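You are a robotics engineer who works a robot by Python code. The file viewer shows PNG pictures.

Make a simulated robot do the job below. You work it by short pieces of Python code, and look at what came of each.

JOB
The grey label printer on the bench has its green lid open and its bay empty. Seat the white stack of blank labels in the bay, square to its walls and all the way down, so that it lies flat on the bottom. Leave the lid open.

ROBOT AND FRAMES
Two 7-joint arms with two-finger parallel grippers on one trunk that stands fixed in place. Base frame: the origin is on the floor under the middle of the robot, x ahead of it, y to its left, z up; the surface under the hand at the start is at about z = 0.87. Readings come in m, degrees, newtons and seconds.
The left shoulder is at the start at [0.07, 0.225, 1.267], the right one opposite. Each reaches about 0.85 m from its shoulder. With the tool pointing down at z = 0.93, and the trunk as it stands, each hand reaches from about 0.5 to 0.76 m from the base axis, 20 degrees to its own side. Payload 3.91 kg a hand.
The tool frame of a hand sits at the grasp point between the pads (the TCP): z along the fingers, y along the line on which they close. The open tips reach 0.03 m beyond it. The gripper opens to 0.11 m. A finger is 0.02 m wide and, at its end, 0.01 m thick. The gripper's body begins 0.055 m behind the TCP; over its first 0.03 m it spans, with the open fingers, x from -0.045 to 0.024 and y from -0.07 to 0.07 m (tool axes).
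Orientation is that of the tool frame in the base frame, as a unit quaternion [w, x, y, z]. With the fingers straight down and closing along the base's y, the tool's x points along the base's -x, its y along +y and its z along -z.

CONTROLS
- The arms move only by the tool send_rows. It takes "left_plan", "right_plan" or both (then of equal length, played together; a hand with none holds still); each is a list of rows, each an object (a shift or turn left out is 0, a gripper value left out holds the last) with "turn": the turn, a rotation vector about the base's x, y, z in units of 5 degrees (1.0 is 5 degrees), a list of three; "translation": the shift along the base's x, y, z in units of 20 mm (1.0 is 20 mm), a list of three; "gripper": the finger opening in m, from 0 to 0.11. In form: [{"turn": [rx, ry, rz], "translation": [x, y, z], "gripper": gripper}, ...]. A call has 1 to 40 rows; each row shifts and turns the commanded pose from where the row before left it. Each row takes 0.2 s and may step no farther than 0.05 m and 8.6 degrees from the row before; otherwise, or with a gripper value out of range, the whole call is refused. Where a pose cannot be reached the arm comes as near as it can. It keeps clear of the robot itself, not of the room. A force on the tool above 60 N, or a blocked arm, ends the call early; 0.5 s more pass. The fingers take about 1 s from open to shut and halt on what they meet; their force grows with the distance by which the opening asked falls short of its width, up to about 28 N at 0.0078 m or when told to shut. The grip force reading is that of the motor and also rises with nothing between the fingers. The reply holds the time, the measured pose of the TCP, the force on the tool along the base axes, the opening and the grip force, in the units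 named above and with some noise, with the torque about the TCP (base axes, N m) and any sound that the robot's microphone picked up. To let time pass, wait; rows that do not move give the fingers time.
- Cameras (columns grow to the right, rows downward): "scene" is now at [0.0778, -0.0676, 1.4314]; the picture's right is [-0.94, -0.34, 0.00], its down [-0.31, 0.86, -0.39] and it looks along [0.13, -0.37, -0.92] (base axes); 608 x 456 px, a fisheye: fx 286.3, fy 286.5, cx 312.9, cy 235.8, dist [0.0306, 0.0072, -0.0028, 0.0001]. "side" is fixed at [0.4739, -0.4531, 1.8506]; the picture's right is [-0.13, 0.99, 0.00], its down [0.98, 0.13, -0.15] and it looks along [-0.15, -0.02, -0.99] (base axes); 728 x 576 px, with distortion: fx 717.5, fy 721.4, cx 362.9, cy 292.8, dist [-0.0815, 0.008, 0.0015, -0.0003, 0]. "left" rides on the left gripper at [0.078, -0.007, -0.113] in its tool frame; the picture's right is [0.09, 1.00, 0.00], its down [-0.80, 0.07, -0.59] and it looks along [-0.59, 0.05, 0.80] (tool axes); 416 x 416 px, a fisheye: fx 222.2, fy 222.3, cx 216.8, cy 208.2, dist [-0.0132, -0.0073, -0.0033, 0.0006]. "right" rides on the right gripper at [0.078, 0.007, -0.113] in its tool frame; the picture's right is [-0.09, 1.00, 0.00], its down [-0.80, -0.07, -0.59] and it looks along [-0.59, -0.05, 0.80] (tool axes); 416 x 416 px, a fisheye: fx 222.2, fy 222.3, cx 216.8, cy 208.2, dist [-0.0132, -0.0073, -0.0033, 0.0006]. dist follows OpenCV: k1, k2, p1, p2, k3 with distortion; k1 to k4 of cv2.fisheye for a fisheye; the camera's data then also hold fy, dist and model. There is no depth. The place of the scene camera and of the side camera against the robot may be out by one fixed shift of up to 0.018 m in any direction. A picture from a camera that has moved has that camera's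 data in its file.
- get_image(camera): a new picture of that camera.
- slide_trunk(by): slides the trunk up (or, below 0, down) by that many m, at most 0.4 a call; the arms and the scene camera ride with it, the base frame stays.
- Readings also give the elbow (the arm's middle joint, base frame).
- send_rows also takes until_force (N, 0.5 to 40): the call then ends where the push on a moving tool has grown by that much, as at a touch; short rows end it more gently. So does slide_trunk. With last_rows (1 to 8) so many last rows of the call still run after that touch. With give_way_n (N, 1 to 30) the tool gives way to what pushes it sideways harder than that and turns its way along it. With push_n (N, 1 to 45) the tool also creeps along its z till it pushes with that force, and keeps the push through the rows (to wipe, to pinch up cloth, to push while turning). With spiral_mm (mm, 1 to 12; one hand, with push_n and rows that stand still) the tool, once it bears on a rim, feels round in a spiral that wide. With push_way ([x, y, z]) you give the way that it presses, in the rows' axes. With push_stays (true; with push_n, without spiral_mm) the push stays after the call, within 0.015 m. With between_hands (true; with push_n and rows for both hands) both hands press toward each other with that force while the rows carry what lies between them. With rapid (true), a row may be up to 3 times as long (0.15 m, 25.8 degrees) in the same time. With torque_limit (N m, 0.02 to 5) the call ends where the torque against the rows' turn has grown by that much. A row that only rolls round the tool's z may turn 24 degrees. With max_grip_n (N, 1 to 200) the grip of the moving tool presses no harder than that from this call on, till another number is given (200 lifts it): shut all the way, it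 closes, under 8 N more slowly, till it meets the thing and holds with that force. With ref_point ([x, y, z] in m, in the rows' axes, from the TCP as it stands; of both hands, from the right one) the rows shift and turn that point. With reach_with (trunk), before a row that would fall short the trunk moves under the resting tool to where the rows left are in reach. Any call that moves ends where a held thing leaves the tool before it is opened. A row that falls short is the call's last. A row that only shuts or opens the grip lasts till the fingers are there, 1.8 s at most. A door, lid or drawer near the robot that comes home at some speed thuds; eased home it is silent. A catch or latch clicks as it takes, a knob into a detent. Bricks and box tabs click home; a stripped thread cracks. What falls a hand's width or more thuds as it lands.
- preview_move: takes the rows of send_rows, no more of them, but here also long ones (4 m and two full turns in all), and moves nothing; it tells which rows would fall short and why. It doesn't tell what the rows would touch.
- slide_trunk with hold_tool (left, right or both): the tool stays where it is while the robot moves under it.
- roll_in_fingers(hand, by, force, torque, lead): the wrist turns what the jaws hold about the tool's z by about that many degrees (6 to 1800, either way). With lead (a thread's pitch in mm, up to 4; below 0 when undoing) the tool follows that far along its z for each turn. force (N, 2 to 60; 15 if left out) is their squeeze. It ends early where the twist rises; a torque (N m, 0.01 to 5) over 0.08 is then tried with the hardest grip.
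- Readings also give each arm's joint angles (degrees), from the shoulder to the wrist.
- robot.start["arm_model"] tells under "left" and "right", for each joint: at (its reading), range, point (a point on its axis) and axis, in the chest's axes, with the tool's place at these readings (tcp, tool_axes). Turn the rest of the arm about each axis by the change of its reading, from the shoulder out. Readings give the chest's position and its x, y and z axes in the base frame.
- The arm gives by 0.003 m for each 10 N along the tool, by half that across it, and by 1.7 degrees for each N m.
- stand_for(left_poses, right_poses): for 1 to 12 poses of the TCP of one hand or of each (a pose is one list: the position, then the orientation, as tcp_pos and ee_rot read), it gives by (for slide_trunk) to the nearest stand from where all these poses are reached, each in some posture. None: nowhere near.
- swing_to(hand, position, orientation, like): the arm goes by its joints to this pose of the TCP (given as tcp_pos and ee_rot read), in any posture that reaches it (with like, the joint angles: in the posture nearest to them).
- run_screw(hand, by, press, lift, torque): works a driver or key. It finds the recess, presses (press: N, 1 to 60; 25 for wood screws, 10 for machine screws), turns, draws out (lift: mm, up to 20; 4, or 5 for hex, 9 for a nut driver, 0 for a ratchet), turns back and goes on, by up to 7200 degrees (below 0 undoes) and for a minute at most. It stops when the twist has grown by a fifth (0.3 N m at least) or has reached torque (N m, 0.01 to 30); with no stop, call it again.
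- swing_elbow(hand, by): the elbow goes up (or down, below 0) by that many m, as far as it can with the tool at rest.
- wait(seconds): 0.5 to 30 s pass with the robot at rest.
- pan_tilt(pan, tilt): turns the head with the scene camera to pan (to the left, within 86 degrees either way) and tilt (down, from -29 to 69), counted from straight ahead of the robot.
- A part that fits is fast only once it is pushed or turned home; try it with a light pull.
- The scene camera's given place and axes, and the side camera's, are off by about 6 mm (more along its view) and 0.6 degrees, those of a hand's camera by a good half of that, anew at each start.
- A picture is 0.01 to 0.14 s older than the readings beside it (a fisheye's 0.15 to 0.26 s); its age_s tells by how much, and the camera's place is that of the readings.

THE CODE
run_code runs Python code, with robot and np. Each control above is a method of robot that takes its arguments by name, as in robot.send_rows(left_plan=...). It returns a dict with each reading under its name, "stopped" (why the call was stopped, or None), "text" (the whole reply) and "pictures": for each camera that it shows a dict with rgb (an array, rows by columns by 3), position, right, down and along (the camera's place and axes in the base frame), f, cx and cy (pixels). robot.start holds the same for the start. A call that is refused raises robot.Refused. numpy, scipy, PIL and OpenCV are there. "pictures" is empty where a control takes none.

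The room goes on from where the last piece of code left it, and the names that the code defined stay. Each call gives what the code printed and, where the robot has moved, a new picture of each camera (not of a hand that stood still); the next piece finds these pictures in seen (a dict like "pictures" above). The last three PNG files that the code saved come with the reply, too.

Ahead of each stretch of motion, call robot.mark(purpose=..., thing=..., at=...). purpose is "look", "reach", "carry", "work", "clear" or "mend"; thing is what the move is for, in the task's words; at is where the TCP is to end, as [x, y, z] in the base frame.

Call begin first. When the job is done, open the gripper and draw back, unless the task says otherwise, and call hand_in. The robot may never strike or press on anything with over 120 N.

Request:
begin()

```text
The code runs in /workdir/runs/start0.
t: 0.0
left_tcp_pos: [0.4363, -0.0857, 1.2262]
left_ee_rot: [0.0, -0.001, 1.0, -0.001]
left_contact_force: [0.4, -0.1, 1.2]
left_wrist_torque: [0.0, -0.02, -0.01]
left_gripper_width: 0.1102
left_finger_force: 0.0
left_joint angles: [135.3, -5.8, -105.1, 75.8, -83.7, 48.3, 168.1]
left_elbow: [0.2813, 0.1774, 1.4746]
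right_tcp_pos: [0.3876, -0.4618, 1.1442]
right_ee_rot: [0.001, 0.0, 1.0, 0.001]
right_contact_force: [-0.7, -0.3, 0.0]
right_wrist_torque: [0.01, 0.0, -0.02]
right_gripper_width: 0.1099
right_finger_force: 0.0
right_joint angles: [-0.1, 127.1, -2.2, 107.1, -75.2, 34.4, 111.1]
right_elbow: [0.0899, -0.4675, 1.4473]
trunk travel left (down, up): [-0.762, 0.178]
chest position: [0.0039, -0.0032, 1.2662]
chest axes: [[1.0, 0.0, -0.0033], [0.0, 1.0, 0.0024], [0.0033, -0.0024, 1.0]]
head pan, tilt: [-70.2, 66.6]
at 0 s; pictures: scene, right, left, side
```

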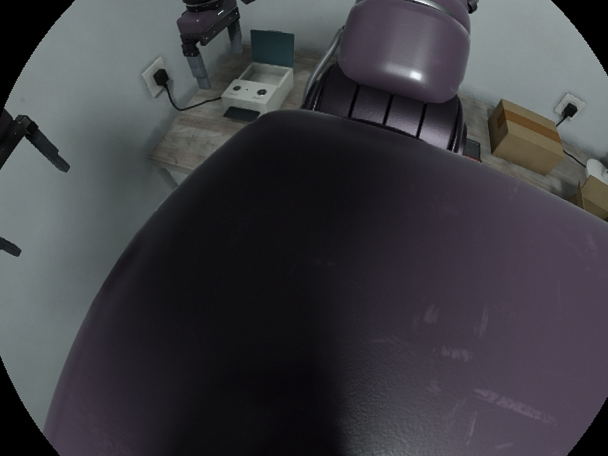

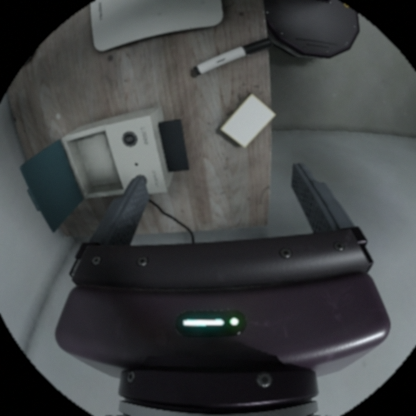

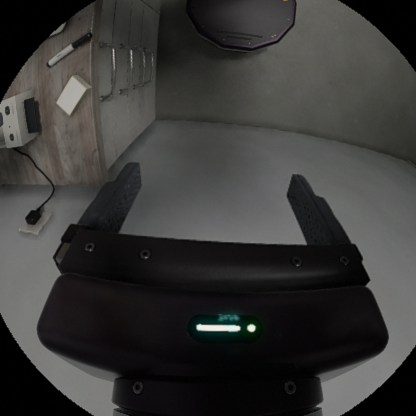

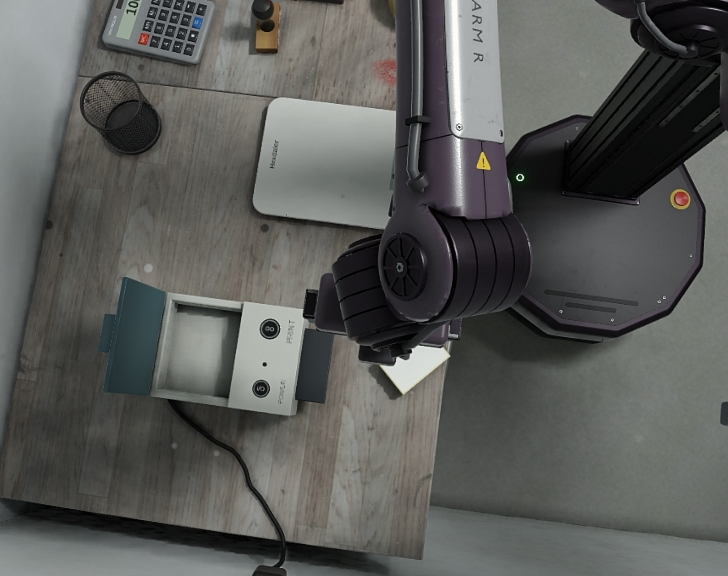

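```python
import cv2, json
from PIL import Image
S=robot.start
print(S.keys())
for k,p in S['pictures'].items():
    print(k,{a:(b if a!='rgb' else b.shape) for a,b in p.items()})
print(S['arm_model'])
def save(img,name,box=None,s=4):
    if box is not None:
        img=img[box[1]:box[3],box[0]:box[2]]
    im=cv2.resize(np.ascontiguousarray(img),None,fx=s,fy=s,interpolation=cv2.INTER_CUBIC)
    Image.fromarray(im).save(name)
P0=S['pictures']
save(P0['side']['rgb'],'a.png',(80,250,480,450),3.5)
save(P0['right']['rgb'],'b.png',(10,40,300,250),4.5)
save(P0['left']['rgb'],'c.png',(0,20,160,180),6)
```

```text
dict_keys(['stopped', 'text', 't', 'left_tcp_pos', 'left_ee_rot', 'left_contact_force', 'left_wrist_torque', 'left_gripper_width', 'left_finger_force', 'left_joint angles', 'left_elbow', 'right_tcp_pos', 'right_ee_rot', 'right_contact_force', 'right_wrist_torque', 'right_gripper_width', 'right_finger_force', 'right_joint angles', 'right_elbow', 'trunk travel left (down, up)', 'chest position', 'chest axes', 'head pan, tilt', 'pictures', 'arm_model'])
scene {'position': array([ 0.0778, -0.0676,  1.4314]), 'right': array([-0.9409, -0.3388,  0.0023]), 'down': array([-0.3123,  0.8647, -0.3934]), 'along': array([ 0.1313, -0.3709, -0.9194]), 'f': 286.3, 'cx': 312.9, 'cy': 235.8, 'fy': 286.5, 'dist': array([ 0.0306,  0.0072, -0.0028,  0.0001]), 'model': 'fisheye', 'age_s': 0.188, 'rgb': (456, 608, 3)}
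right {'position': array([ 0.3081, -0.4571,  1.2586]), 'right': array([0.088 , 0.9961, 0.0025]), 'down': array([ 0.8018, -0.0723,  0.5932]), 'along': array([ 0.5911, -0.0503, -0.8051]), 'f': 222.2, 'cx': 216.8, 'cy': 208.2, 'fy': 222.3, 'dist': array([-0.0132, -0.0073, -0.0033,  0.0006]), 'model': 'fisheye', 'age_s': 0.196, 'rgb': (416, 416, 3)}
left {'position': array([ 0.3585, -0.0929,  1.3399]), 'right': array([-8.710e-02,  9.962e-01,  7.000e-04]), 'down': array([0.8017, 0.0697, 0.5936]), 'along': array([ 0.5913,  0.0523, -0.8048]), 'f': 222.2, 'cx': 216.8, 'cy': 208.2, 'fy': 222.3, 'dist': array([-0.0132, -0.0073, -0.0033,  0.0006]), 'model': 'fisheye', 'age_s': 0.213, 'rgb': (416, 416, 3)}
side {'position': array([ 0.4739, -0.4531,  1.8506]), 'right': array([-0.1295,  0.9916,  0.    ]), 'down': array([ 0.9804,  0.128 , -0.1497]), 'along': array([-0.1484, -0.0194, -0.9887]), 'f': 717.5, 'cx': 362.9, 'cy': 292.8, 'fy': 721.4, 'dist': array([-0.0815,  0.008 ,  0.0015, -0.0003,  0.    ]), 'model': 'radial', 'age_s': 0.074, 'rgb': (576, 728, 3)}
{'left': {'at': [135.35, -5.76, -105.12, 75.81, -83.67, 48.28, 168.12], 'range': [[-66.0, 170.0], [-23.0, 147.0], [-147.0, 147.0], [2.0, 144.0], [-84.0, 84.0], [-115.0, 115.0], [-172.0, 172.0]], 'point': [[0.0658, 0.1581, 0.0], [0.0658, 0.2281, -0.0001], [0.1285, 0.2192, 0.0638], [0.2772, 0.1792, 0.208], [0.3715, -0.0904, 0.2037], [0.4266, -0.0791, 0.154], [0.4269, -0.0793, 0.099]], 'axis': [[0.0, -1.0, 0.0024], [-0.7137, 0.0017, 0.7004], [-0.6969, 0.0987, -0.7103], [0.7074, 0.2579, -0.6581], [-0.6466, -0.1399, -0.7498], [-0.2057, 0.9786, -0.0052], [-0.0062, 0.004, 1.0]], 'slides': [False, False, False, False, False, False, False], 'tcp': [0.4278, -0.0799, -0.036], 'tool_axes': [[-1.0, 0.0001, -0.0062], [0.0001, 1.0, -0.004], [0.0062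, -0.004, -1.0]]}, 'right': {'at': [-0.13, 127.12, -2.21, 107.08, -75.18, 34.44, 111.07], 'range': [[-66.0, 170.0], [-23.0, 147.0], [-147.0, 147.0], [2.0, 144.0], [-84.0, 84.0], [-115.0, 115.0], [-172.0, 172.0]], 'point': [[0.0658, -0.1519, 0.0008], [0.0658, -0.2219, 0.001], [0.0657, -0.2936, 0.0554], [0.0855, -0.4612, 0.182], [0.3637, -0.4163, 0.1347], [0.3793, -0.4561, 0.0731], [0.3796, -0.4563, 0.0181]], 'axis': [[0.0, -1.0, 0.0024], [-1.0, 0.0, -0.0011], [-0.0007, -0.7959, 0.6054], [0.0376, 0.605, 0.7954], [0.2928, -0.7677, 0.5701], [0.9333, 0.3591, 0.0043], [0.006, -0.0037, -1.0]], 'slides': [False, False, False, False, False, False, False], 'tcp': [0.3804, -0.4568, -0.1169], 'tool_axes': [[-1.0, 0.0005, -0.006], [0.0005, 1.0, -0.0037], [0.006, -0.0037, -1.0]]}}
at 0 s; pictures: a.png, b.png, c.png
```

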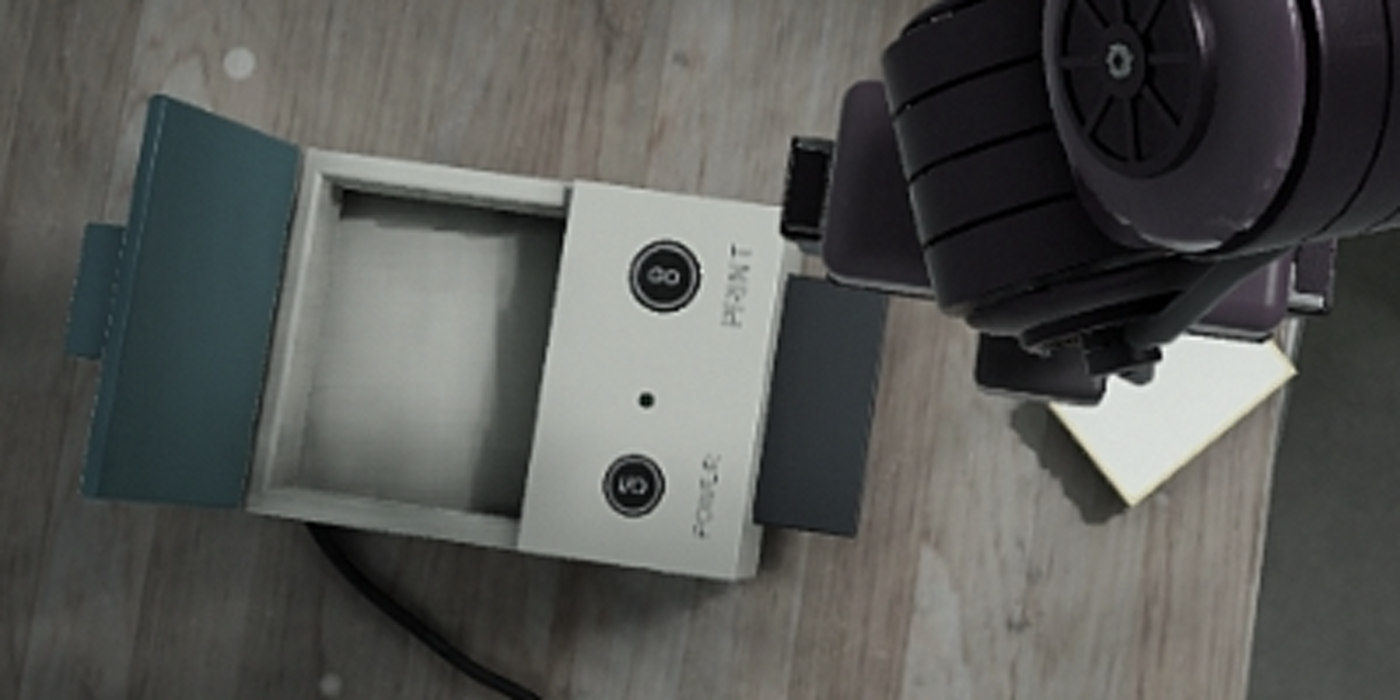

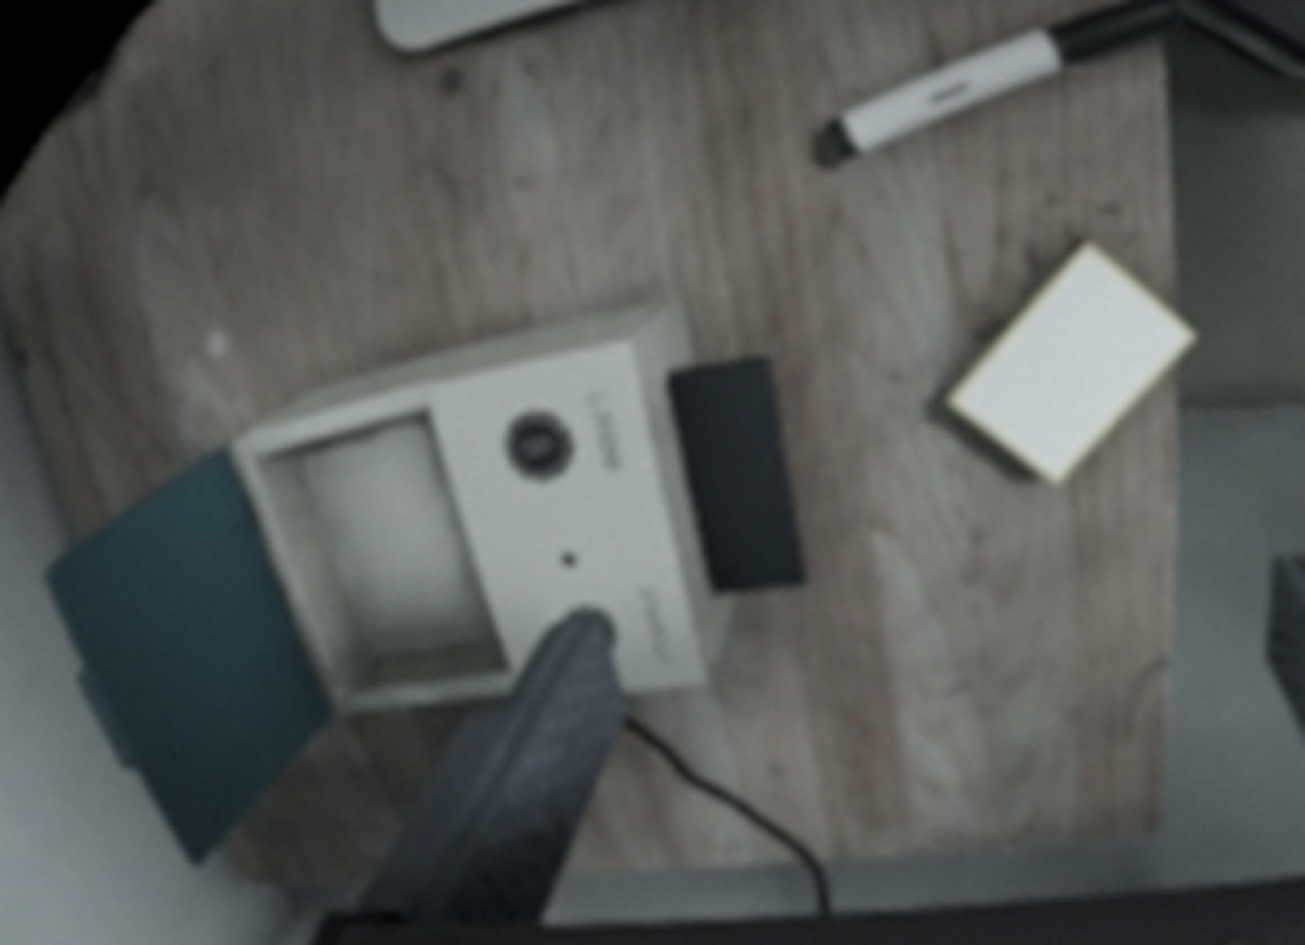

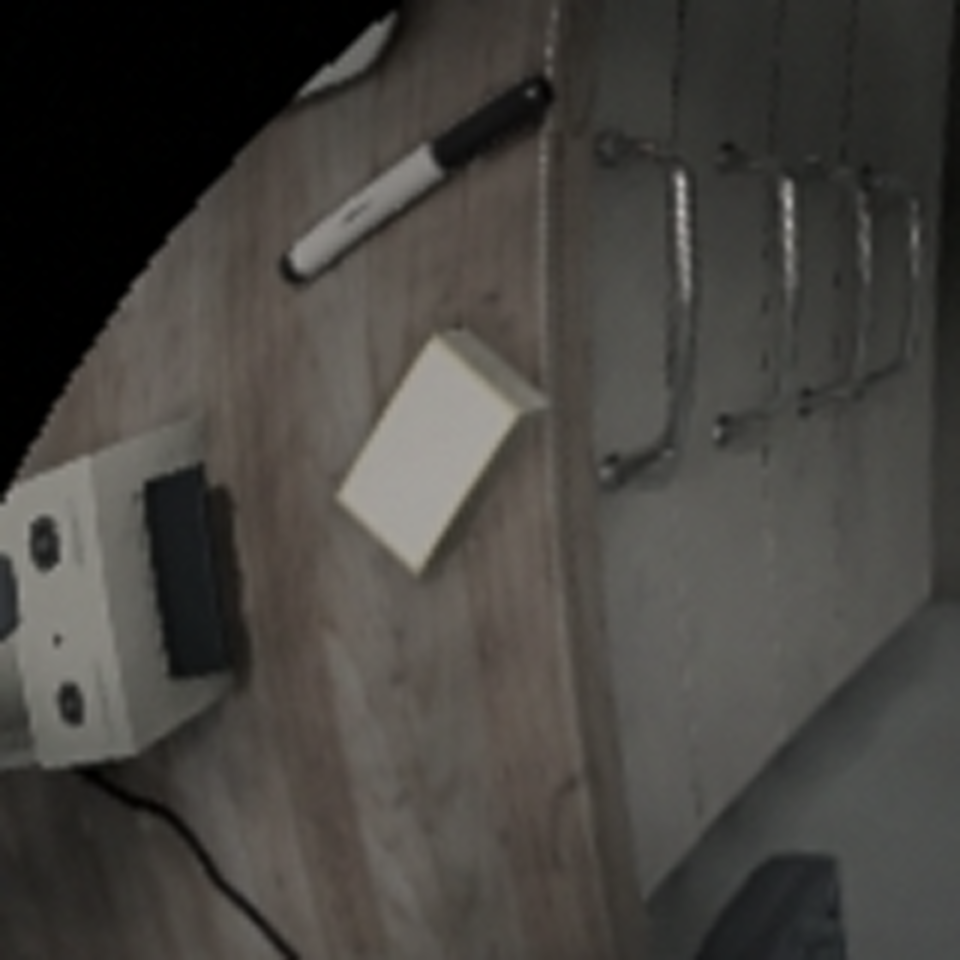

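```python
def KD(c):
    return np.array([[c['f'],0,c['cx']],[0,c['fy'],c['cy']],[0,0,1.]]),np.array(c['dist'],float)
def Rm(c):
    R=np.array([c['right'],c['down'],c['along']],float).T
    u,s,vt=np.linalg.svd(R); return u@vt
def ray(c,uv):
    K,D=KD(c); p=np.array(uv,float).reshape(-1,1,2)
    if c['model']=='fisheye': n=cv2.fisheye.undistortPoints(p,K,D)
    else: n=cv2.undistortPoints(p,K,D)
    n=n.reshape(-1,2); d=np.c_[n,np.ones(len(n))]@Rm(c).T
    d/=np.linalg.norm(d,axis=1,keepdims=True)
    return d.squeeze()
def proj(c,X):
    K,D=KD(c); X=np.array(X,float).reshape(-1,3)
    q=(X-c['position'])@Rm(c)
    if c['model']=='fisheye':
        r=np.hypot(q[:,0],q[:,1]); th=np.arctan2(r,q[:,2])
        td=th*(1+D[0]*th**2+D[1]*th**4+D[2]*th**6+D[3]*th**8)
        s=td/np.maximum(r,1e-12)
        return np.c_[K[0,0]*q[:,0]*s+K[0,2],K[1,1]*q[:,1]*s+K[1,2]].squeeze()
    uv,_=cv2.projectPoints(q.reshape(-1,1,3),np.zeros(3),np.zeros(3),K,D)
    return uv.reshape(-1,2).squeeze()
def onz(c,uv,z):
    d=np.atleast_2d(ray(c,uv)); t=(z-c['position'][2])/d[:,2]
    return (c['position']+d*t[:,None]).squeeze()
def tri(obs):
    A=np.zeros((3,3));b=np.zeros(3)
    for c,uv in obs:
        d=ray(c,uv);M=np.eye(3)-np.outer(d,d);A+=M;b+=M@c['position']
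    X=np.linalg.solve(A,b)
    return X,[np.round(proj(c,X)-uv,1) for c,uv in obs]
def avg(cam,n=6):
    ims=[];cs=[]
    for i in range(n):
        r=robot.get_image(camera=cam); c=r['pictures'][cam]; ims.append(c['rgb'].astype(float)); cs.append(c)
    c=dict(c); c['flt']=np.mean(ims,0); c['rgb']=np.clip(c['flt']+.5,0,255).astype(np.uint8)
    for k in ['position','right','down','along']: c[k]=np.mean([q[k] for q in cs],0)
    return c
np.set_printoptions(precision=4,suppress=True,linewidth=150)
A0={k:avg(k) for k in ['side','right','left','scene']}
def zoom(c,name,box,s,gain=1.0,gamma=1.0,pts=None,lines=None):
    img=c['flt'] if 'flt' in c else c['rgb'].astype(float)
    img=img[box[1]:box[3],box[0]:box[2]]
    im=cv2.resize(np.ascontiguousarray(img),None,fx=s,fy=s,interpolation=cv2.INTER_CUBIC)
    im=np.clip(255*(np.clip(im*gain,0,255)/255)**gamma,0,255).astype(np.uint8)
    im=np.ascontiguousarray(im)
    f=lambda uv:(np.array(uv)-box[:2]+.5)*s-.5
    if lines is not None:
        for a,b in lines:
            uv=f(proj(c,np.linspace(a,b,20)))
            cv2.polylines(im,[np.round(uv*16).astype(np.int32)],False,(255,0,0),1,cv2.LINE_AA,4)
    if pts is not None:
        for p in pts:
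            cv2.circle(im,tuple(int(v) for v in np.round(f(p))),2,(0,255,0),-1)
    Image.fromarray(im).save(name)
def unz(p,box,s): return (np.array(p,float)+.5)/s-.5+np.array(box[:2])
zoom(A0['side'],'a.png',(140,280,320,430),7,1.3)
zoom(A0['right'],'b.png',(50,95,190,215),8,1.4)
zoom(A0['scene'],'c.png',(205,20,315,130),9,1.4)
```

```text
at 0 s; pictures: a.png, b.png, c.png
```

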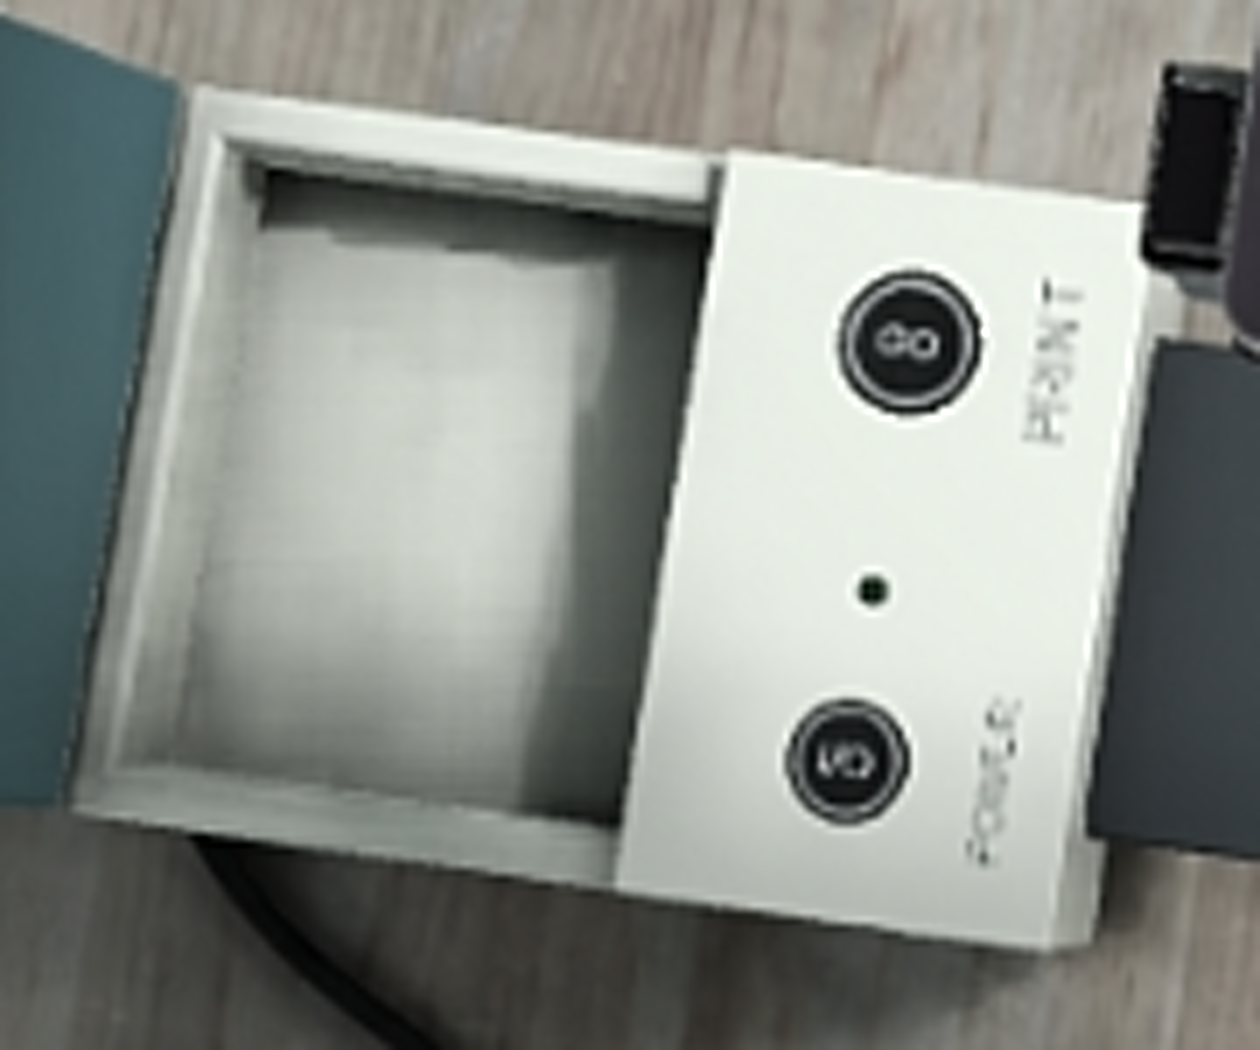

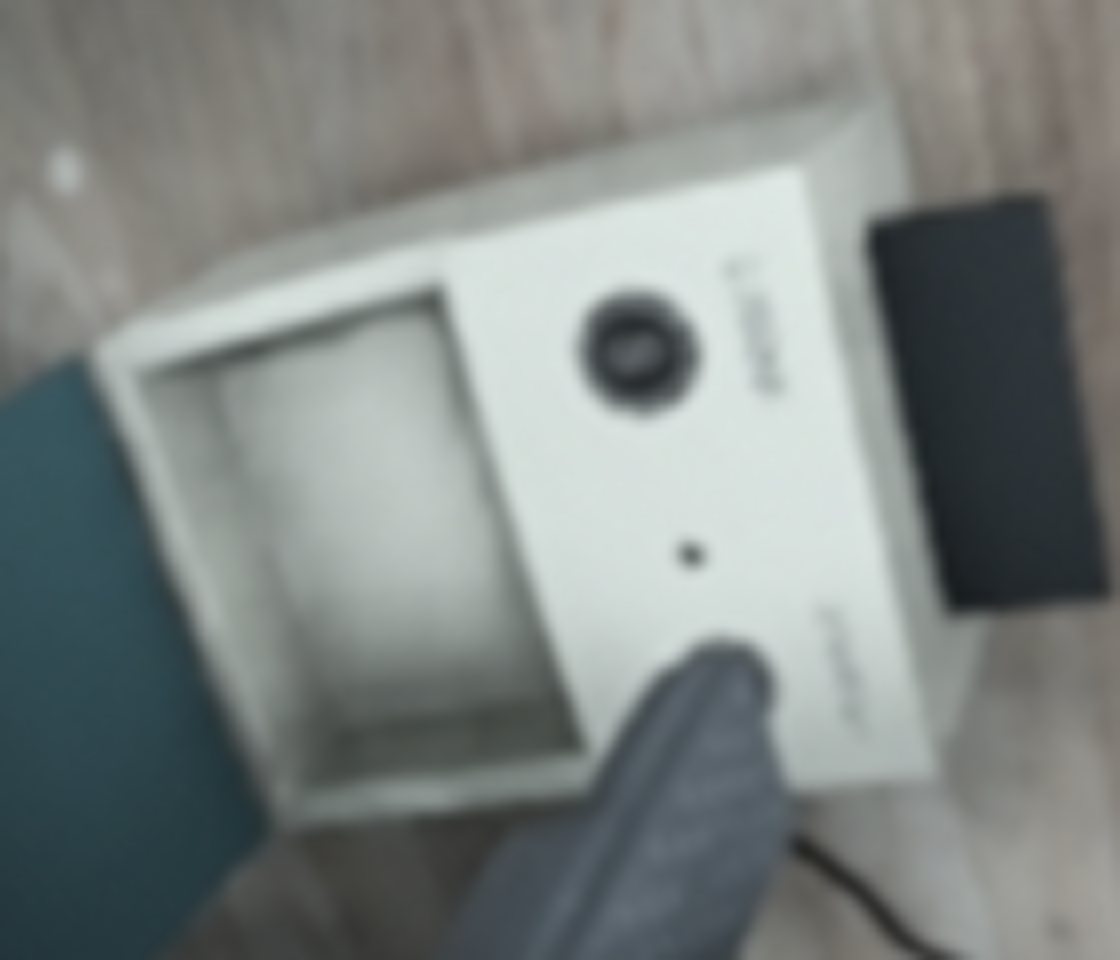

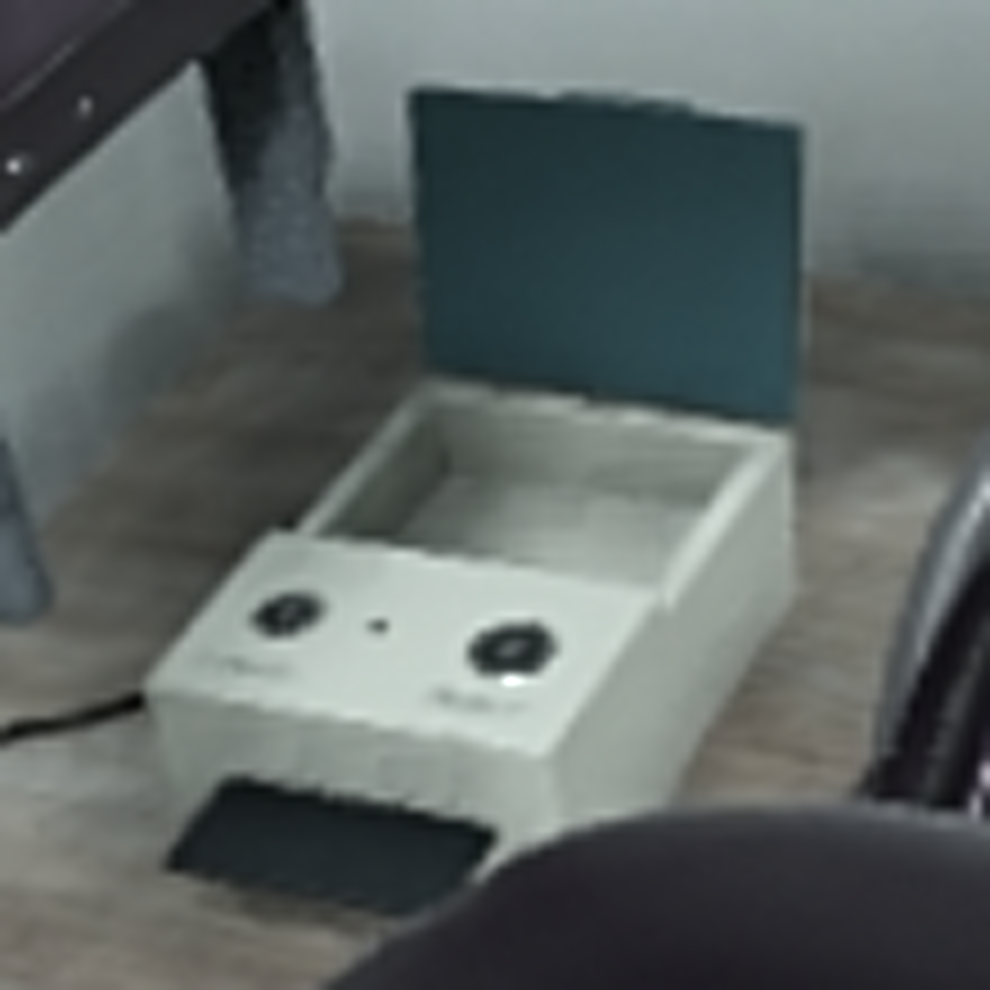

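```python
zoom(A0['side'],'a.png',(365,325,465,410),10,1.0)
zoom(A0['right'],'b.png',(205,80,290,160),12,1.1)
zoom(A0['left'],'c.png',(0,60,110,160),10,1.6)
```

```text
at 0 s; pictures: a.png, b.png, c.png
```

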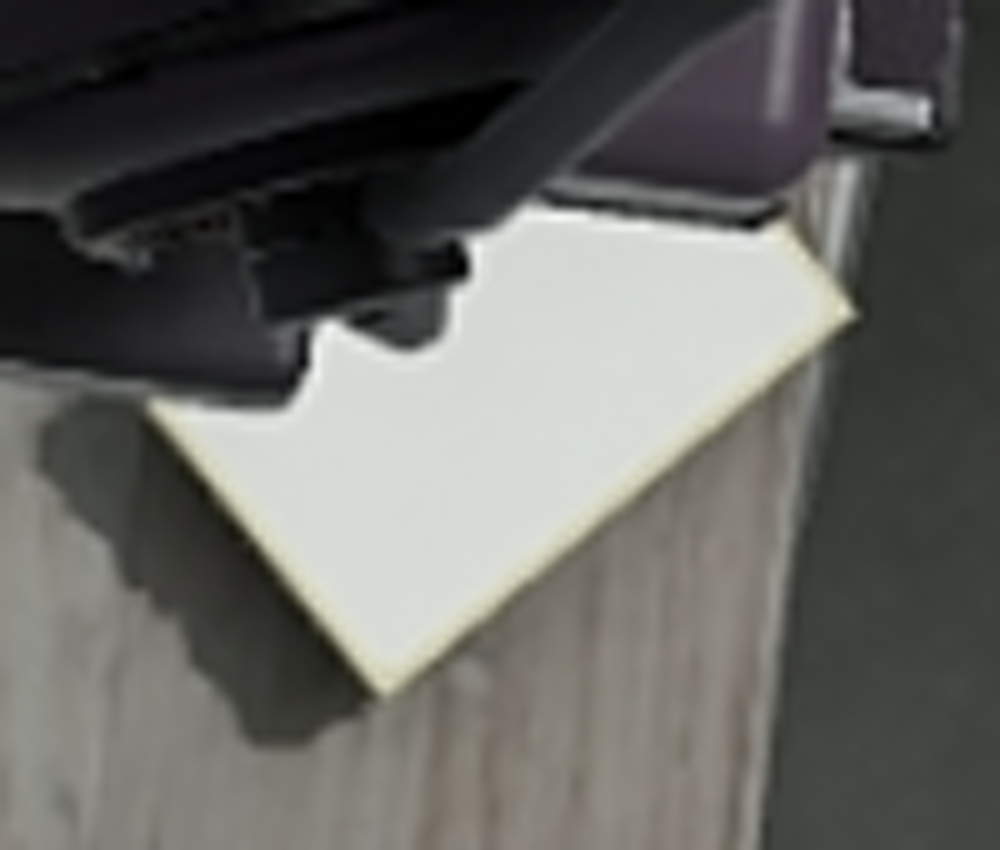

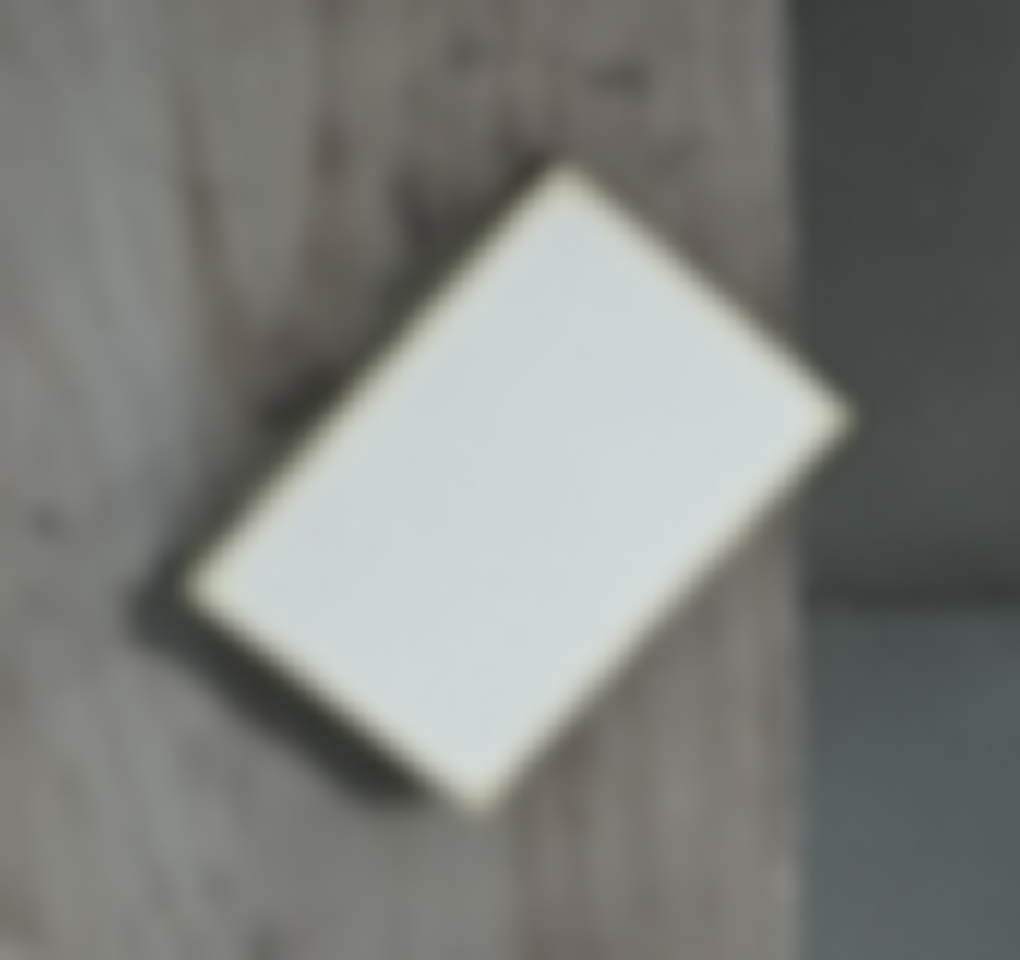

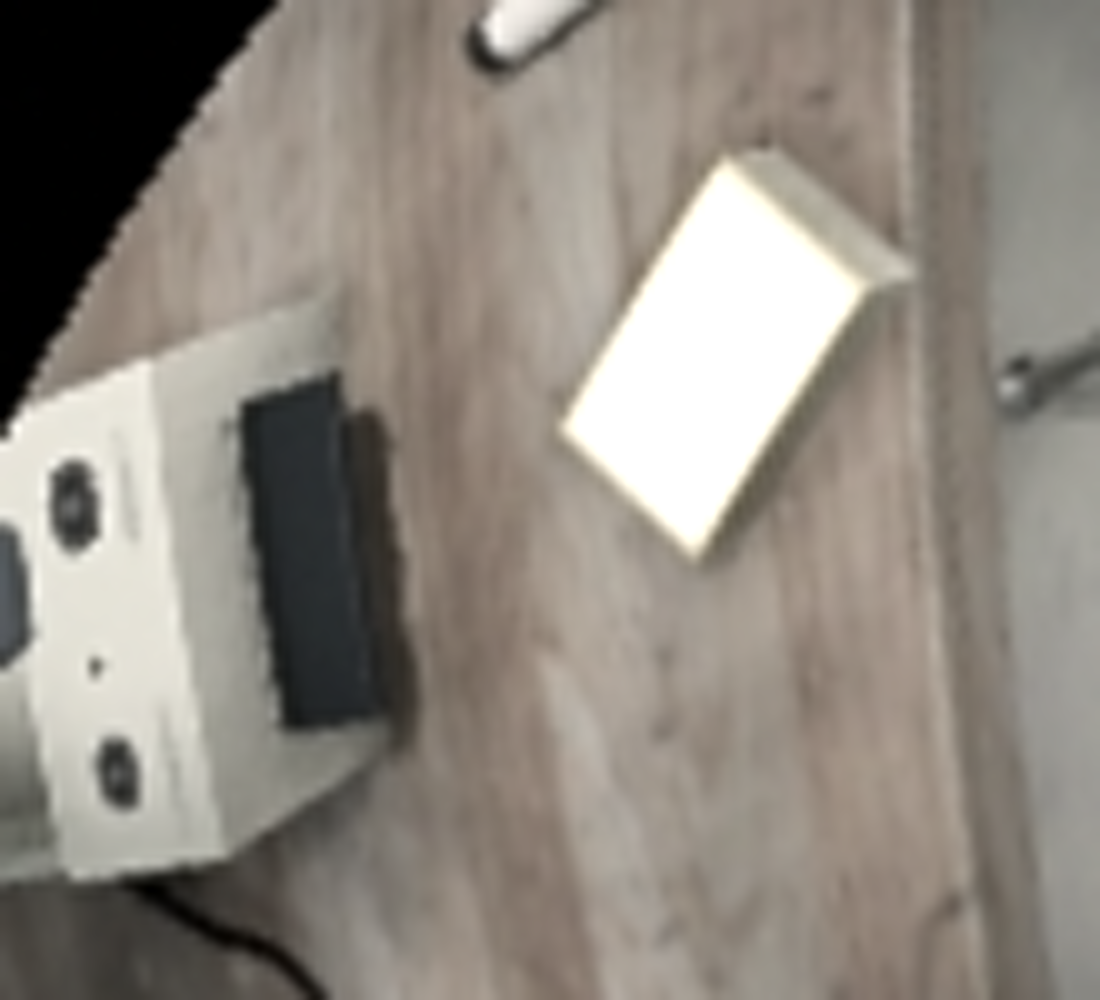

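```python
sP=lambda p:('side',unz(p,(140,280),7)); rP=lambda p:('right',unz(p,(50,95),8)); cP=lambda p:('scene',unz(p,(205,20),9))
sS=lambda p:('side',unz(p,(365,325),10)); rS=lambda p:('right',unz(p,(205,80),12)); lS=lambda p:('left',unz(p,(0,60),10))
s0=lambda p:('side',unz(p,(80,250),3.5)); r0=lambda p:('right',unz(p,(10,40),4.5)); l0=lambda p:('left',unz(p,(0,20),6))
OBS={
'sA':[rS((567,155)),lS((727,155))],
'sB':[rS((862,415)),lS((868,288)),sS((860,315))],
'sC':[rS((478,825)),lS((697,562)),sS((386,702))],
'sD':[rS((176,592)),lS((558,431))],
'led':[sP((873,590)),rP((691,554)),cP((378,626)),lS((96,665))],
'go':[sP((910,342)),rP((638,351)),cP((512,647)),lS((72,505))],
'pw':[sP((847,762)),cP((288,611)),lS((116,773))],
'deck_fx':[sP((1052,950)),rP((936,778)),cP((143,686)),lS((224,858))],
'deck_fn':[rP((803,166)),cP((545,756)),lS((150,360))],
'deck_bx':[sP((614,888)),cP((273,531)),lS((68,882))],
'deck_bn':[sP((728,150)),cP((657,592))],
'rim_bn':[sP((196,86)),rP((88,345)),cP((793,430))],
'rim_bx':[sP((74,815)),rP((278,830)),cP((425,378))],
'in_bn':[sP((224,136)),rP((133,378)),cP((757,440))],
'in_bx':[sP((115,780)),rP((300,793)),cP((435,397))],
'fl_bx':[sP((180,765)),rP((335,728)),cP((450,475))],
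'fl_bn':[sP((268,170)),rP((215,360))],
'lid_n':[s0((160,95)),r0((48,570)),cP((805,125))],
'lid_x':[s0((96,498)),r0((198,865)),cP((410,90))],
'tray_x':[s0((856,537)),rP((1110,598)),lS((378,718)),cP((163,866))],
'tray_n':[rP((1046,194)),lS((338,372))],
'spot':[s0((239,63)),rP((66,172))],
'knot':[s0((1020,625)),r0((968,570)),lS((665,730))],
}
X={}
for k,o in OBS.items():
    X[k],e=tri([(A0[c],uv) for c,uv in o]); print(k,X[k],[ (c,list(ee)) for (c,_),ee in zip(o,e)])
for a,b in ['AB','BC','CD','DA']: print(a,b,np.linalg.norm(X['s'+a]-X['s'+b]))
```

```text
sA [ 0.3532 -0.405   0.8992] [('right', [np.float64(-0.1), np.float64(0.8)]), ('left', [np.float64(0.1), np.float64(-0.6)])]
sB [ 0.3932 -0.3582  0.9058] [('right', [np.float64(5.0), np.float64(3.1)]), ('left', [np.float64(2.1), np.float64(0.7)]), ('side', [np.float64(-8.3), np.float64(-6.4)])]
sC [ 0.4512 -0.4134  0.9055] [('right', [np.float64(4.9), np.float64(2.4)]), ('left', [np.float64(1.6), np.float64(0.8)]), ('side', [np.float64(-7.9), np.float64(-6.3)])]
sD [ 0.4113 -0.4615  0.9002] [('right', [np.float64(-0.1), np.float64(0.6)]), ('left', [np.float64(0.1), np.float64(-0.4)])]
led [ 0.4373 -0.5835  0.9667] [('side', [np.float64(-2.5), np.float64(-5.9)]), ('right', [np.float64(4.6), np.float64(4.4)]), ('scene', [np.float64(2.3), np.float64(0.4)]), ('left', [np.float64(0.2), np.float64(1.6)])]
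go [ 0.3943 -0.5824  0.9686] [('side', [np.float64(-2.0), np.float64(-5.2)]), ('right', [np.float64(4.6), np.float64(3.8)]), ('scene', [np.float64(2.0), np.float64(0.3)]), ('left', [np.float64(-0.2), np.float64(1.5)])]
pw [ 0.4688 -0.5792  0.9702] [('side', [np.float64(0.4), np.float64(-4.5)]), ('scene', [np.float64(0.8), np.float64(0.3)]), ('left', [np.float64(0.5), np.float64(2.9)])]
deck_fx [ 0.4947 -0.5458  0.9635] [('side', [np.float64(-4.2), np.float64(-6.3)]), ('right', [np.float64(5.2), np.float64(4.6)]), ('scene', [np.float64(2.7), np.float64(0.4)]), ('left', [np.float64(0.8), np.float64(1.8)])]
deck_fn [ 0.3646 -0.5469  0.9654] [('right', [np.float64(3.8), np.float64(2.4)]), ('scene', [np.float64(3.0), np.float64(-0.1)]), ('left', [np.float64(-0.6), np.float64(1.1)])]
deck_bx [ 0.4959 -0.6168  0.9682] [('side', [np.float64(0.4), np.float64(-4.3)]), ('scene', [np.float64(0.8), np.float64(0.3)]), ('left', [np.float64(0.5), np.float64(2.6)])]
deck_bn [ 0.3706 -0.6163  0.9693] [('side', [np.float64(-0.1), np.float64(-0.3)]), ('scene', [np.float64(-0.1), np.float64(0.1)])]
rim_bn [ 0.367  -0.7155  0.9626] [('side', [np.float64(-0.1), np.float64(-3.4)]), ('right', [np.float64(1.6), np.float64(3.4)]), ('scene', [np.float64(0.9), np.float64(0.3)])]
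rim_bx [ 0.4968 -0.7197  0.9555] [('side', [np.float64(-1.7), np.float64(-4.4)]), ('right', [np.float64(2.6), np.float64(4.9)]), ('scene', [np.float64(1.6), np.float64(1.0)])]
in_bn [ 0.3762 -0.7087  0.9608] [('side', [np.float64(0.2), np.float64(-2.4)]), ('right', [np.float64(0.9), np.float64(3.0)]), ('scene', [np.float64(0.9), np.float64(0.4)])]
in_bx [ 0.4901 -0.7134  0.9519] [('side', [np.float64(-1.0), np.float64(-4.0)]), ('right', [np.float64(1.9), np.float64(5.2)]), ('scene', [np.float64(1.7), np.float64(1.3)])]
fl_bx [ 0.4865 -0.7107  0.9258] [('side', [np.float64(-2.0), np.float64(-4.0)]), ('right', [np.float64(3.6), np.float64(4.2)]), ('scene', [np.float64(1.9), np.float64(0.3)])]
fl_bn [ 0.3798 -0.7092  0.929 ] [('side', [np.float64(-0.5), np.float64(-1.0)]), ('right', [np.float64(0.6), np.float64(0.4)])]
lid_n [ 0.3683 -0.7377  1.0558] [('side', [np.float64(0.9), np.float64(-2.5)]), ('right', [np.float64(-0.7), np.float64(4.7)]), ('scene', [np.float64(0.8), np.float64(1.5)])]
lid_x [ 0.497  -0.7397  1.0513] [('side', [np.float64(-1.3), np.float64(-3.9)]), ('right', [np.float64(2.1), np.float64(6.1)]), ('scene', [np.float64(1.9), np.float64(1.7)])]
tray_x [ 0.4748 -0.509   0.9303] [('side', [np.float64(-5.0), np.float64(-6.3)]), ('right', [np.float64(5.7), np.float64(4.4)]), ('left', [np.float64(1.0), np.float64(1.7)]), ('scene', [np.float64(2.8), np.float64(0.1)])]
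tray_n [ 0.382  -0.5192  0.9204] [('right', [np.float64(-0.0), np.float64(0.3)]), ('left', [np.float64(0.0), np.float64(-0.2)])]
spot [ 0.3301 -0.7707  0.8882] [('side', [np.float64(-0.6), np.float64(-2.2)]), ('right', [np.float64(0.9), np.float64(1.0)])]
knot [ 0.4983 -0.4496  0.8792] [('side', [np.float64(-7.9), np.float64(-7.6)]), ('right', [np.float64(4.3), np.float64(3.5)]), ('left', [np.float64(1.9), np.float64(0.3)])]
A B 0.06200315957418091
B C 0.08011730619080791
C D 0.06268144769655482
D A 0.08105689843426708
at 0 s; pictures: none, as the robot has not moved
```

```python
from scipy.optimize import least_squares
from scipy.spatial.transform import Rotation as Rot
def adj(c,dp,dr):
    # dp, dr in the camera's own axes
    R=Rm(c); c2=dict(c); c2['position']=c['position']+R@dp
    R2=R@Rot.from_rotvec(dr).as_matrix(); c2['right'],c2['down'],c2['along']=R2.T
    return c2
cams=['side','scene','right','left']; keys=list(OBS)
def unpack(v):
    C={}
    for i,k in enumerate(cams):
        C[k]=adj(A0[k],v[6*i:6*i+3],v[6*i+3:6*i+6])
        if k in('side','scene'): C[k]['position']=C[k]['position']+v[24:27]
    return C,{k:v[27+3*i:30+3*i] for i,k in enumerate(keys)}
def res(v):
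    C,Xs=unpack(v); r=[]
    for k in keys:
        for c,uv in OBS[k]: r+=list((proj(C[c],Xs[k])-uv)/0.5)
    for i,k in enumerate(cams):
        f=1 if i<2 else .55
        r+=list(v[6*i:6*i+3]/(np.array([.004,.004,.007])*f)); r+=list(v[6*i+3:6*i+6]/np.radians(.45*f))
    r+=list(v[24:27]/.009)
    for grp in (['sA','sB','sC','sD'],['deck_fx','deck_fn','deck_bx','deck_bn'],['rim_bn','rim_bx','in_bn','in_bx'],['fl_bx','fl_bn'],['lid_n','lid_x'],['spot','knot'],['tray_x','tray_n']):
        z=np.array([Xs[k][2] for k in grp]); r+=list((z-z.mean())/.0003)
    return np.array(r)
v0=np.r_[np.zeros(27),np.concatenate([X[k] for k in keys])]
sol=least_squares(res,v0,loss='soft_l1',f_scale=2,x_scale=.01)
C0,X1=unpack(sol.x)
cov=np.linalg.inv(sol.jac.T@sol.jac); sd=np.sqrt(np.diag(cov))
for i,k in enumerate(cams): print(k,sol.x[6*i:6*i+3],np.degrees(sol.x[6*i+3:6*i+6]))
print(sol.x[24:27],sol.cost)
for i,k in enumerate(keys): print(k,X1[k],sd[27+3*i:30+3*i],[(c,np.round(proj(C0[c],X1[k])-uv,1).tolist()) for c,uv in OBS[k]])
for a,b in ['AB','BC','CD','DA']:
    d=X1['s'+b]-X1['s'+a]; print(a,b,np.linalg.norm(d),np.degrees(np.arctan2(d[1],d[0])))
```

```text
side [-0.0026 -0.0009  0.0042] [-0.0781 -0.211  -0.3042]
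scene [0.0005 0.0009 0.0019] [-0.009  -0.1128  0.0996]
right [ 0.0001  0.0012 -0.002 ] [-0.1694 -0.1851  0.1493]
left [ 0.0006 -0.0004  0.0013] [ 0.0993  0.2067 -0.0327]
[-0.0079 -0.0141 -0.0133] 41.0417164434445
sA [ 0.3539 -0.4046  0.8963] [0.0026 0.0024 0.0045] [('right', [0.0, 0.3]), ('left', [-0.1, -0.4])]
sB [ 0.3923 -0.3662  0.8963] [0.0026 0.0023 0.0045] [('right', [-1.0, 0.3]), ('left', [0.1, 0.2]), ('side', [0.7, -0.3])]
sC [ 0.4508 -0.4217  0.8963] [0.0028 0.0024 0.0045] [('right', [-0.2, -0.5]), ('left', [-0.1, 0.0]), ('side', [0.1, 0.3])]
sD [ 0.4129 -0.462   0.8963] [0.0027 0.0026 0.0045] [('right', [0.1, 0.0]), ('left', [-0.2, -0.0])]
led [ 0.4372 -0.5985  0.9506] [0.0028 0.0033 0.0044] [('side', [0.0, -0.1]), ('right', [-0.1, 0.1]), ('scene', [-0.0, 0.1]), ('left', [0.1, 0.1])]
go [ 0.3934 -0.5985  0.9508] [0.0026 0.0033 0.0044] [('side', [0.2, -0.1]), ('right', [-0.3, 0.2]), ('scene', [0.1, 0.2]), ('left', [0.2, 0.0])]
pw [ 0.4673 -0.5984  0.951 ] [0.0029 0.0033 0.0044] [('side', [-0.0, -0.1]), ('scene', [0.0, 0.1]), ('left', [0.1, 0.2])]
deck_fx [ 0.4945 -0.5583  0.9504] [0.003  0.003  0.0042] [('side', [-0.1, 0.1]), ('right', [0.1, -0.3]), ('scene', [-0.2, -0.1]), ('left', [-0.0, 0.0])]
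deck_fn [ 0.3636 -0.5578  0.9503] [0.0026 0.003  0.0042] [('right', [-0.0, 0.0]), ('scene', [0.0, 0.1]), ('left', [-0.0, 0.0])]
deck_bx [ 0.4945 -0.6356  0.9503] [0.0031 0.0036 0.0043] [('side', [0.0, -0.0]), ('scene', [-0.1, -0.2]), ('left', [-0.0, -0.1])]
deck_bn [ 0.3643 -0.636   0.9503] [0.0027 0.0036 0.0042] [('side', [0.1, 0.2]), ('scene', [0.4, -0.2])]
rim_bn [ 0.3646 -0.7361  0.9415] [0.0027 0.0045 0.0045] [('side', [-0.4, -0.1]), ('right', [0.8, -0.0]), ('scene', [0.1, 0.4])]
rim_bx [ 0.4955 -0.7353  0.9415] [0.0032 0.0045 0.0045] [('side', [-0.3, -0.3]), ('right', [0.7, 0.1]), ('scene', [-0.1, 0.2])]
in_bn [ 0.3736 -0.7287  0.9415] [0.0028 0.0044 0.0045] [('side', [0.1, 0.5]), ('right', [-0.5, -0.6]), ('scene', [0.1, 0.1])]
in_bx [ 0.4882 -0.7281  0.9413] [0.0032 0.0044 0.0045] [('side', [0.4, -0.3]), ('right', [-0.7, 1.3]), ('scene', [-0.2, -0.3])]
fl_bx [ 0.4848 -0.7257  0.9129] [0.0032 0.0045 0.0051] [('side', [-0.2, -0.3]), ('right', [1.3, 0.1]), ('scene', [0.2, -0.7])]
fl_bn [ 0.3767 -0.7274  0.913 ] [0.003  0.0045 0.0051] [('side', [0.2, 1.3]), ('right', [-1.6, -2.5])]
lid_n [ 0.3655 -0.757   1.0408] [0.0027 0.0044 0.0037] [('side', [0.0, 0.1]), ('right', [-0.5, -0.1]), ('scene', [-0.3, 0.3])]
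lid_x [ 0.4947 -0.7543  1.0408] [0.0031 0.0044 0.0037] [('side', [-0.1, -0.1]), ('right', [0.3, 0.1]), ('scene', [-0.1, 0.1])]
tray_x [ 0.4744 -0.521   0.9158] [0.0029 0.0028 0.0045] [('side', [-0.3, -0.1]), ('right', [0.3, -0.0]), ('left', [0.2, 0.1]), ('scene', [0.0, -0.0])]
tray_n [ 0.3834 -0.5209  0.9158] [0.0027 0.0028 0.0045] [('right', [0.1, -0.1]), ('left', [-0.2, 0.1])]
spot [ 0.3275 -0.79    0.8704] [0.0029 0.0052 0.0052] [('side', [-0.1, 0.1]), ('right', [0.1, -0.2])]
knot [ 0.4987 -0.4576  0.8704] [0.0031 0.0026 0.0052] [('side', [-0.4, -0.3]), ('right', [0.5, 0.9]), ('left', [0.3, -0.3])]
A B 0.0543276925163884 44.97545125314902
B C 0.08069035384296802 -43.51356320340993
C D 0.055303526070084964 -133.26616169288778
D A 0.08236769534605513 135.79484723961974
at 0 s; pictures: none, as the robot has not moved
```

```python
zoom(A0['scene'],'a.png',(215,85,275,130),18,2.0,0.6)
zoom(A0['scene'],'b.png',(0,100,90,270),7,2.0,0.7)
zoom(A0['left'],'c.png',(10,85,50,145),18,2.0,0.6)
def Rtool(yaw):  # yaw: turn about base z from the start orientation
    return Rot.from_euler('z',yaw,degrees=True)*Rot.from_matrix(np.diag([-1.,1,-1]))
def q2R(q): return Rot.from_quat([q[1],q[2],q[3],q[0]])
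def R2q(R): q=R.as_quat(); return [float(q[3]),float(q[0]),float(q[1]),float(q[2])]
p0=np.array(S['right_tcp_pos'])
def prev(wps):
    rows=[];p=p0.copy();y=0
    for q,yy in wps:
        rows.append({'translation':((np.array(q)-p)/.02).tolist(),'turn':[0,0,(yy-y)/5]}); p=np.array(q);y=yy
    print(robot.preview_move(right_plan=rows)['text'])
st=[.4025,-.4136]; by=[.43,-.682]
for y1,y2 in [(46,-90),(-134,-90),(-44,0),(-44,-90)]:
    print(y1,y2)
    prev([(st+[1.0],y1),(st+[.91],y1),(st+[1.03],y1),(by+[1.03],y2),(by+[.955],y2)])
```

```text
46 -90
every row is in reach
-134 -90
right hand would fall short: row 1, 2, 3, 4 (row 1: joint 5, 7 at its end (1 is at the shoulder); short by 0.086 m and 75.0 degrees; another posture of the arm reaches the last pose; with reach_with the robot looks for a place from which the rows are in reach)
-44 0
every row is in reach
-44 -90
every row is in reach
at 0 s; pictures: scene, side, a.png, b.png, c.png
```

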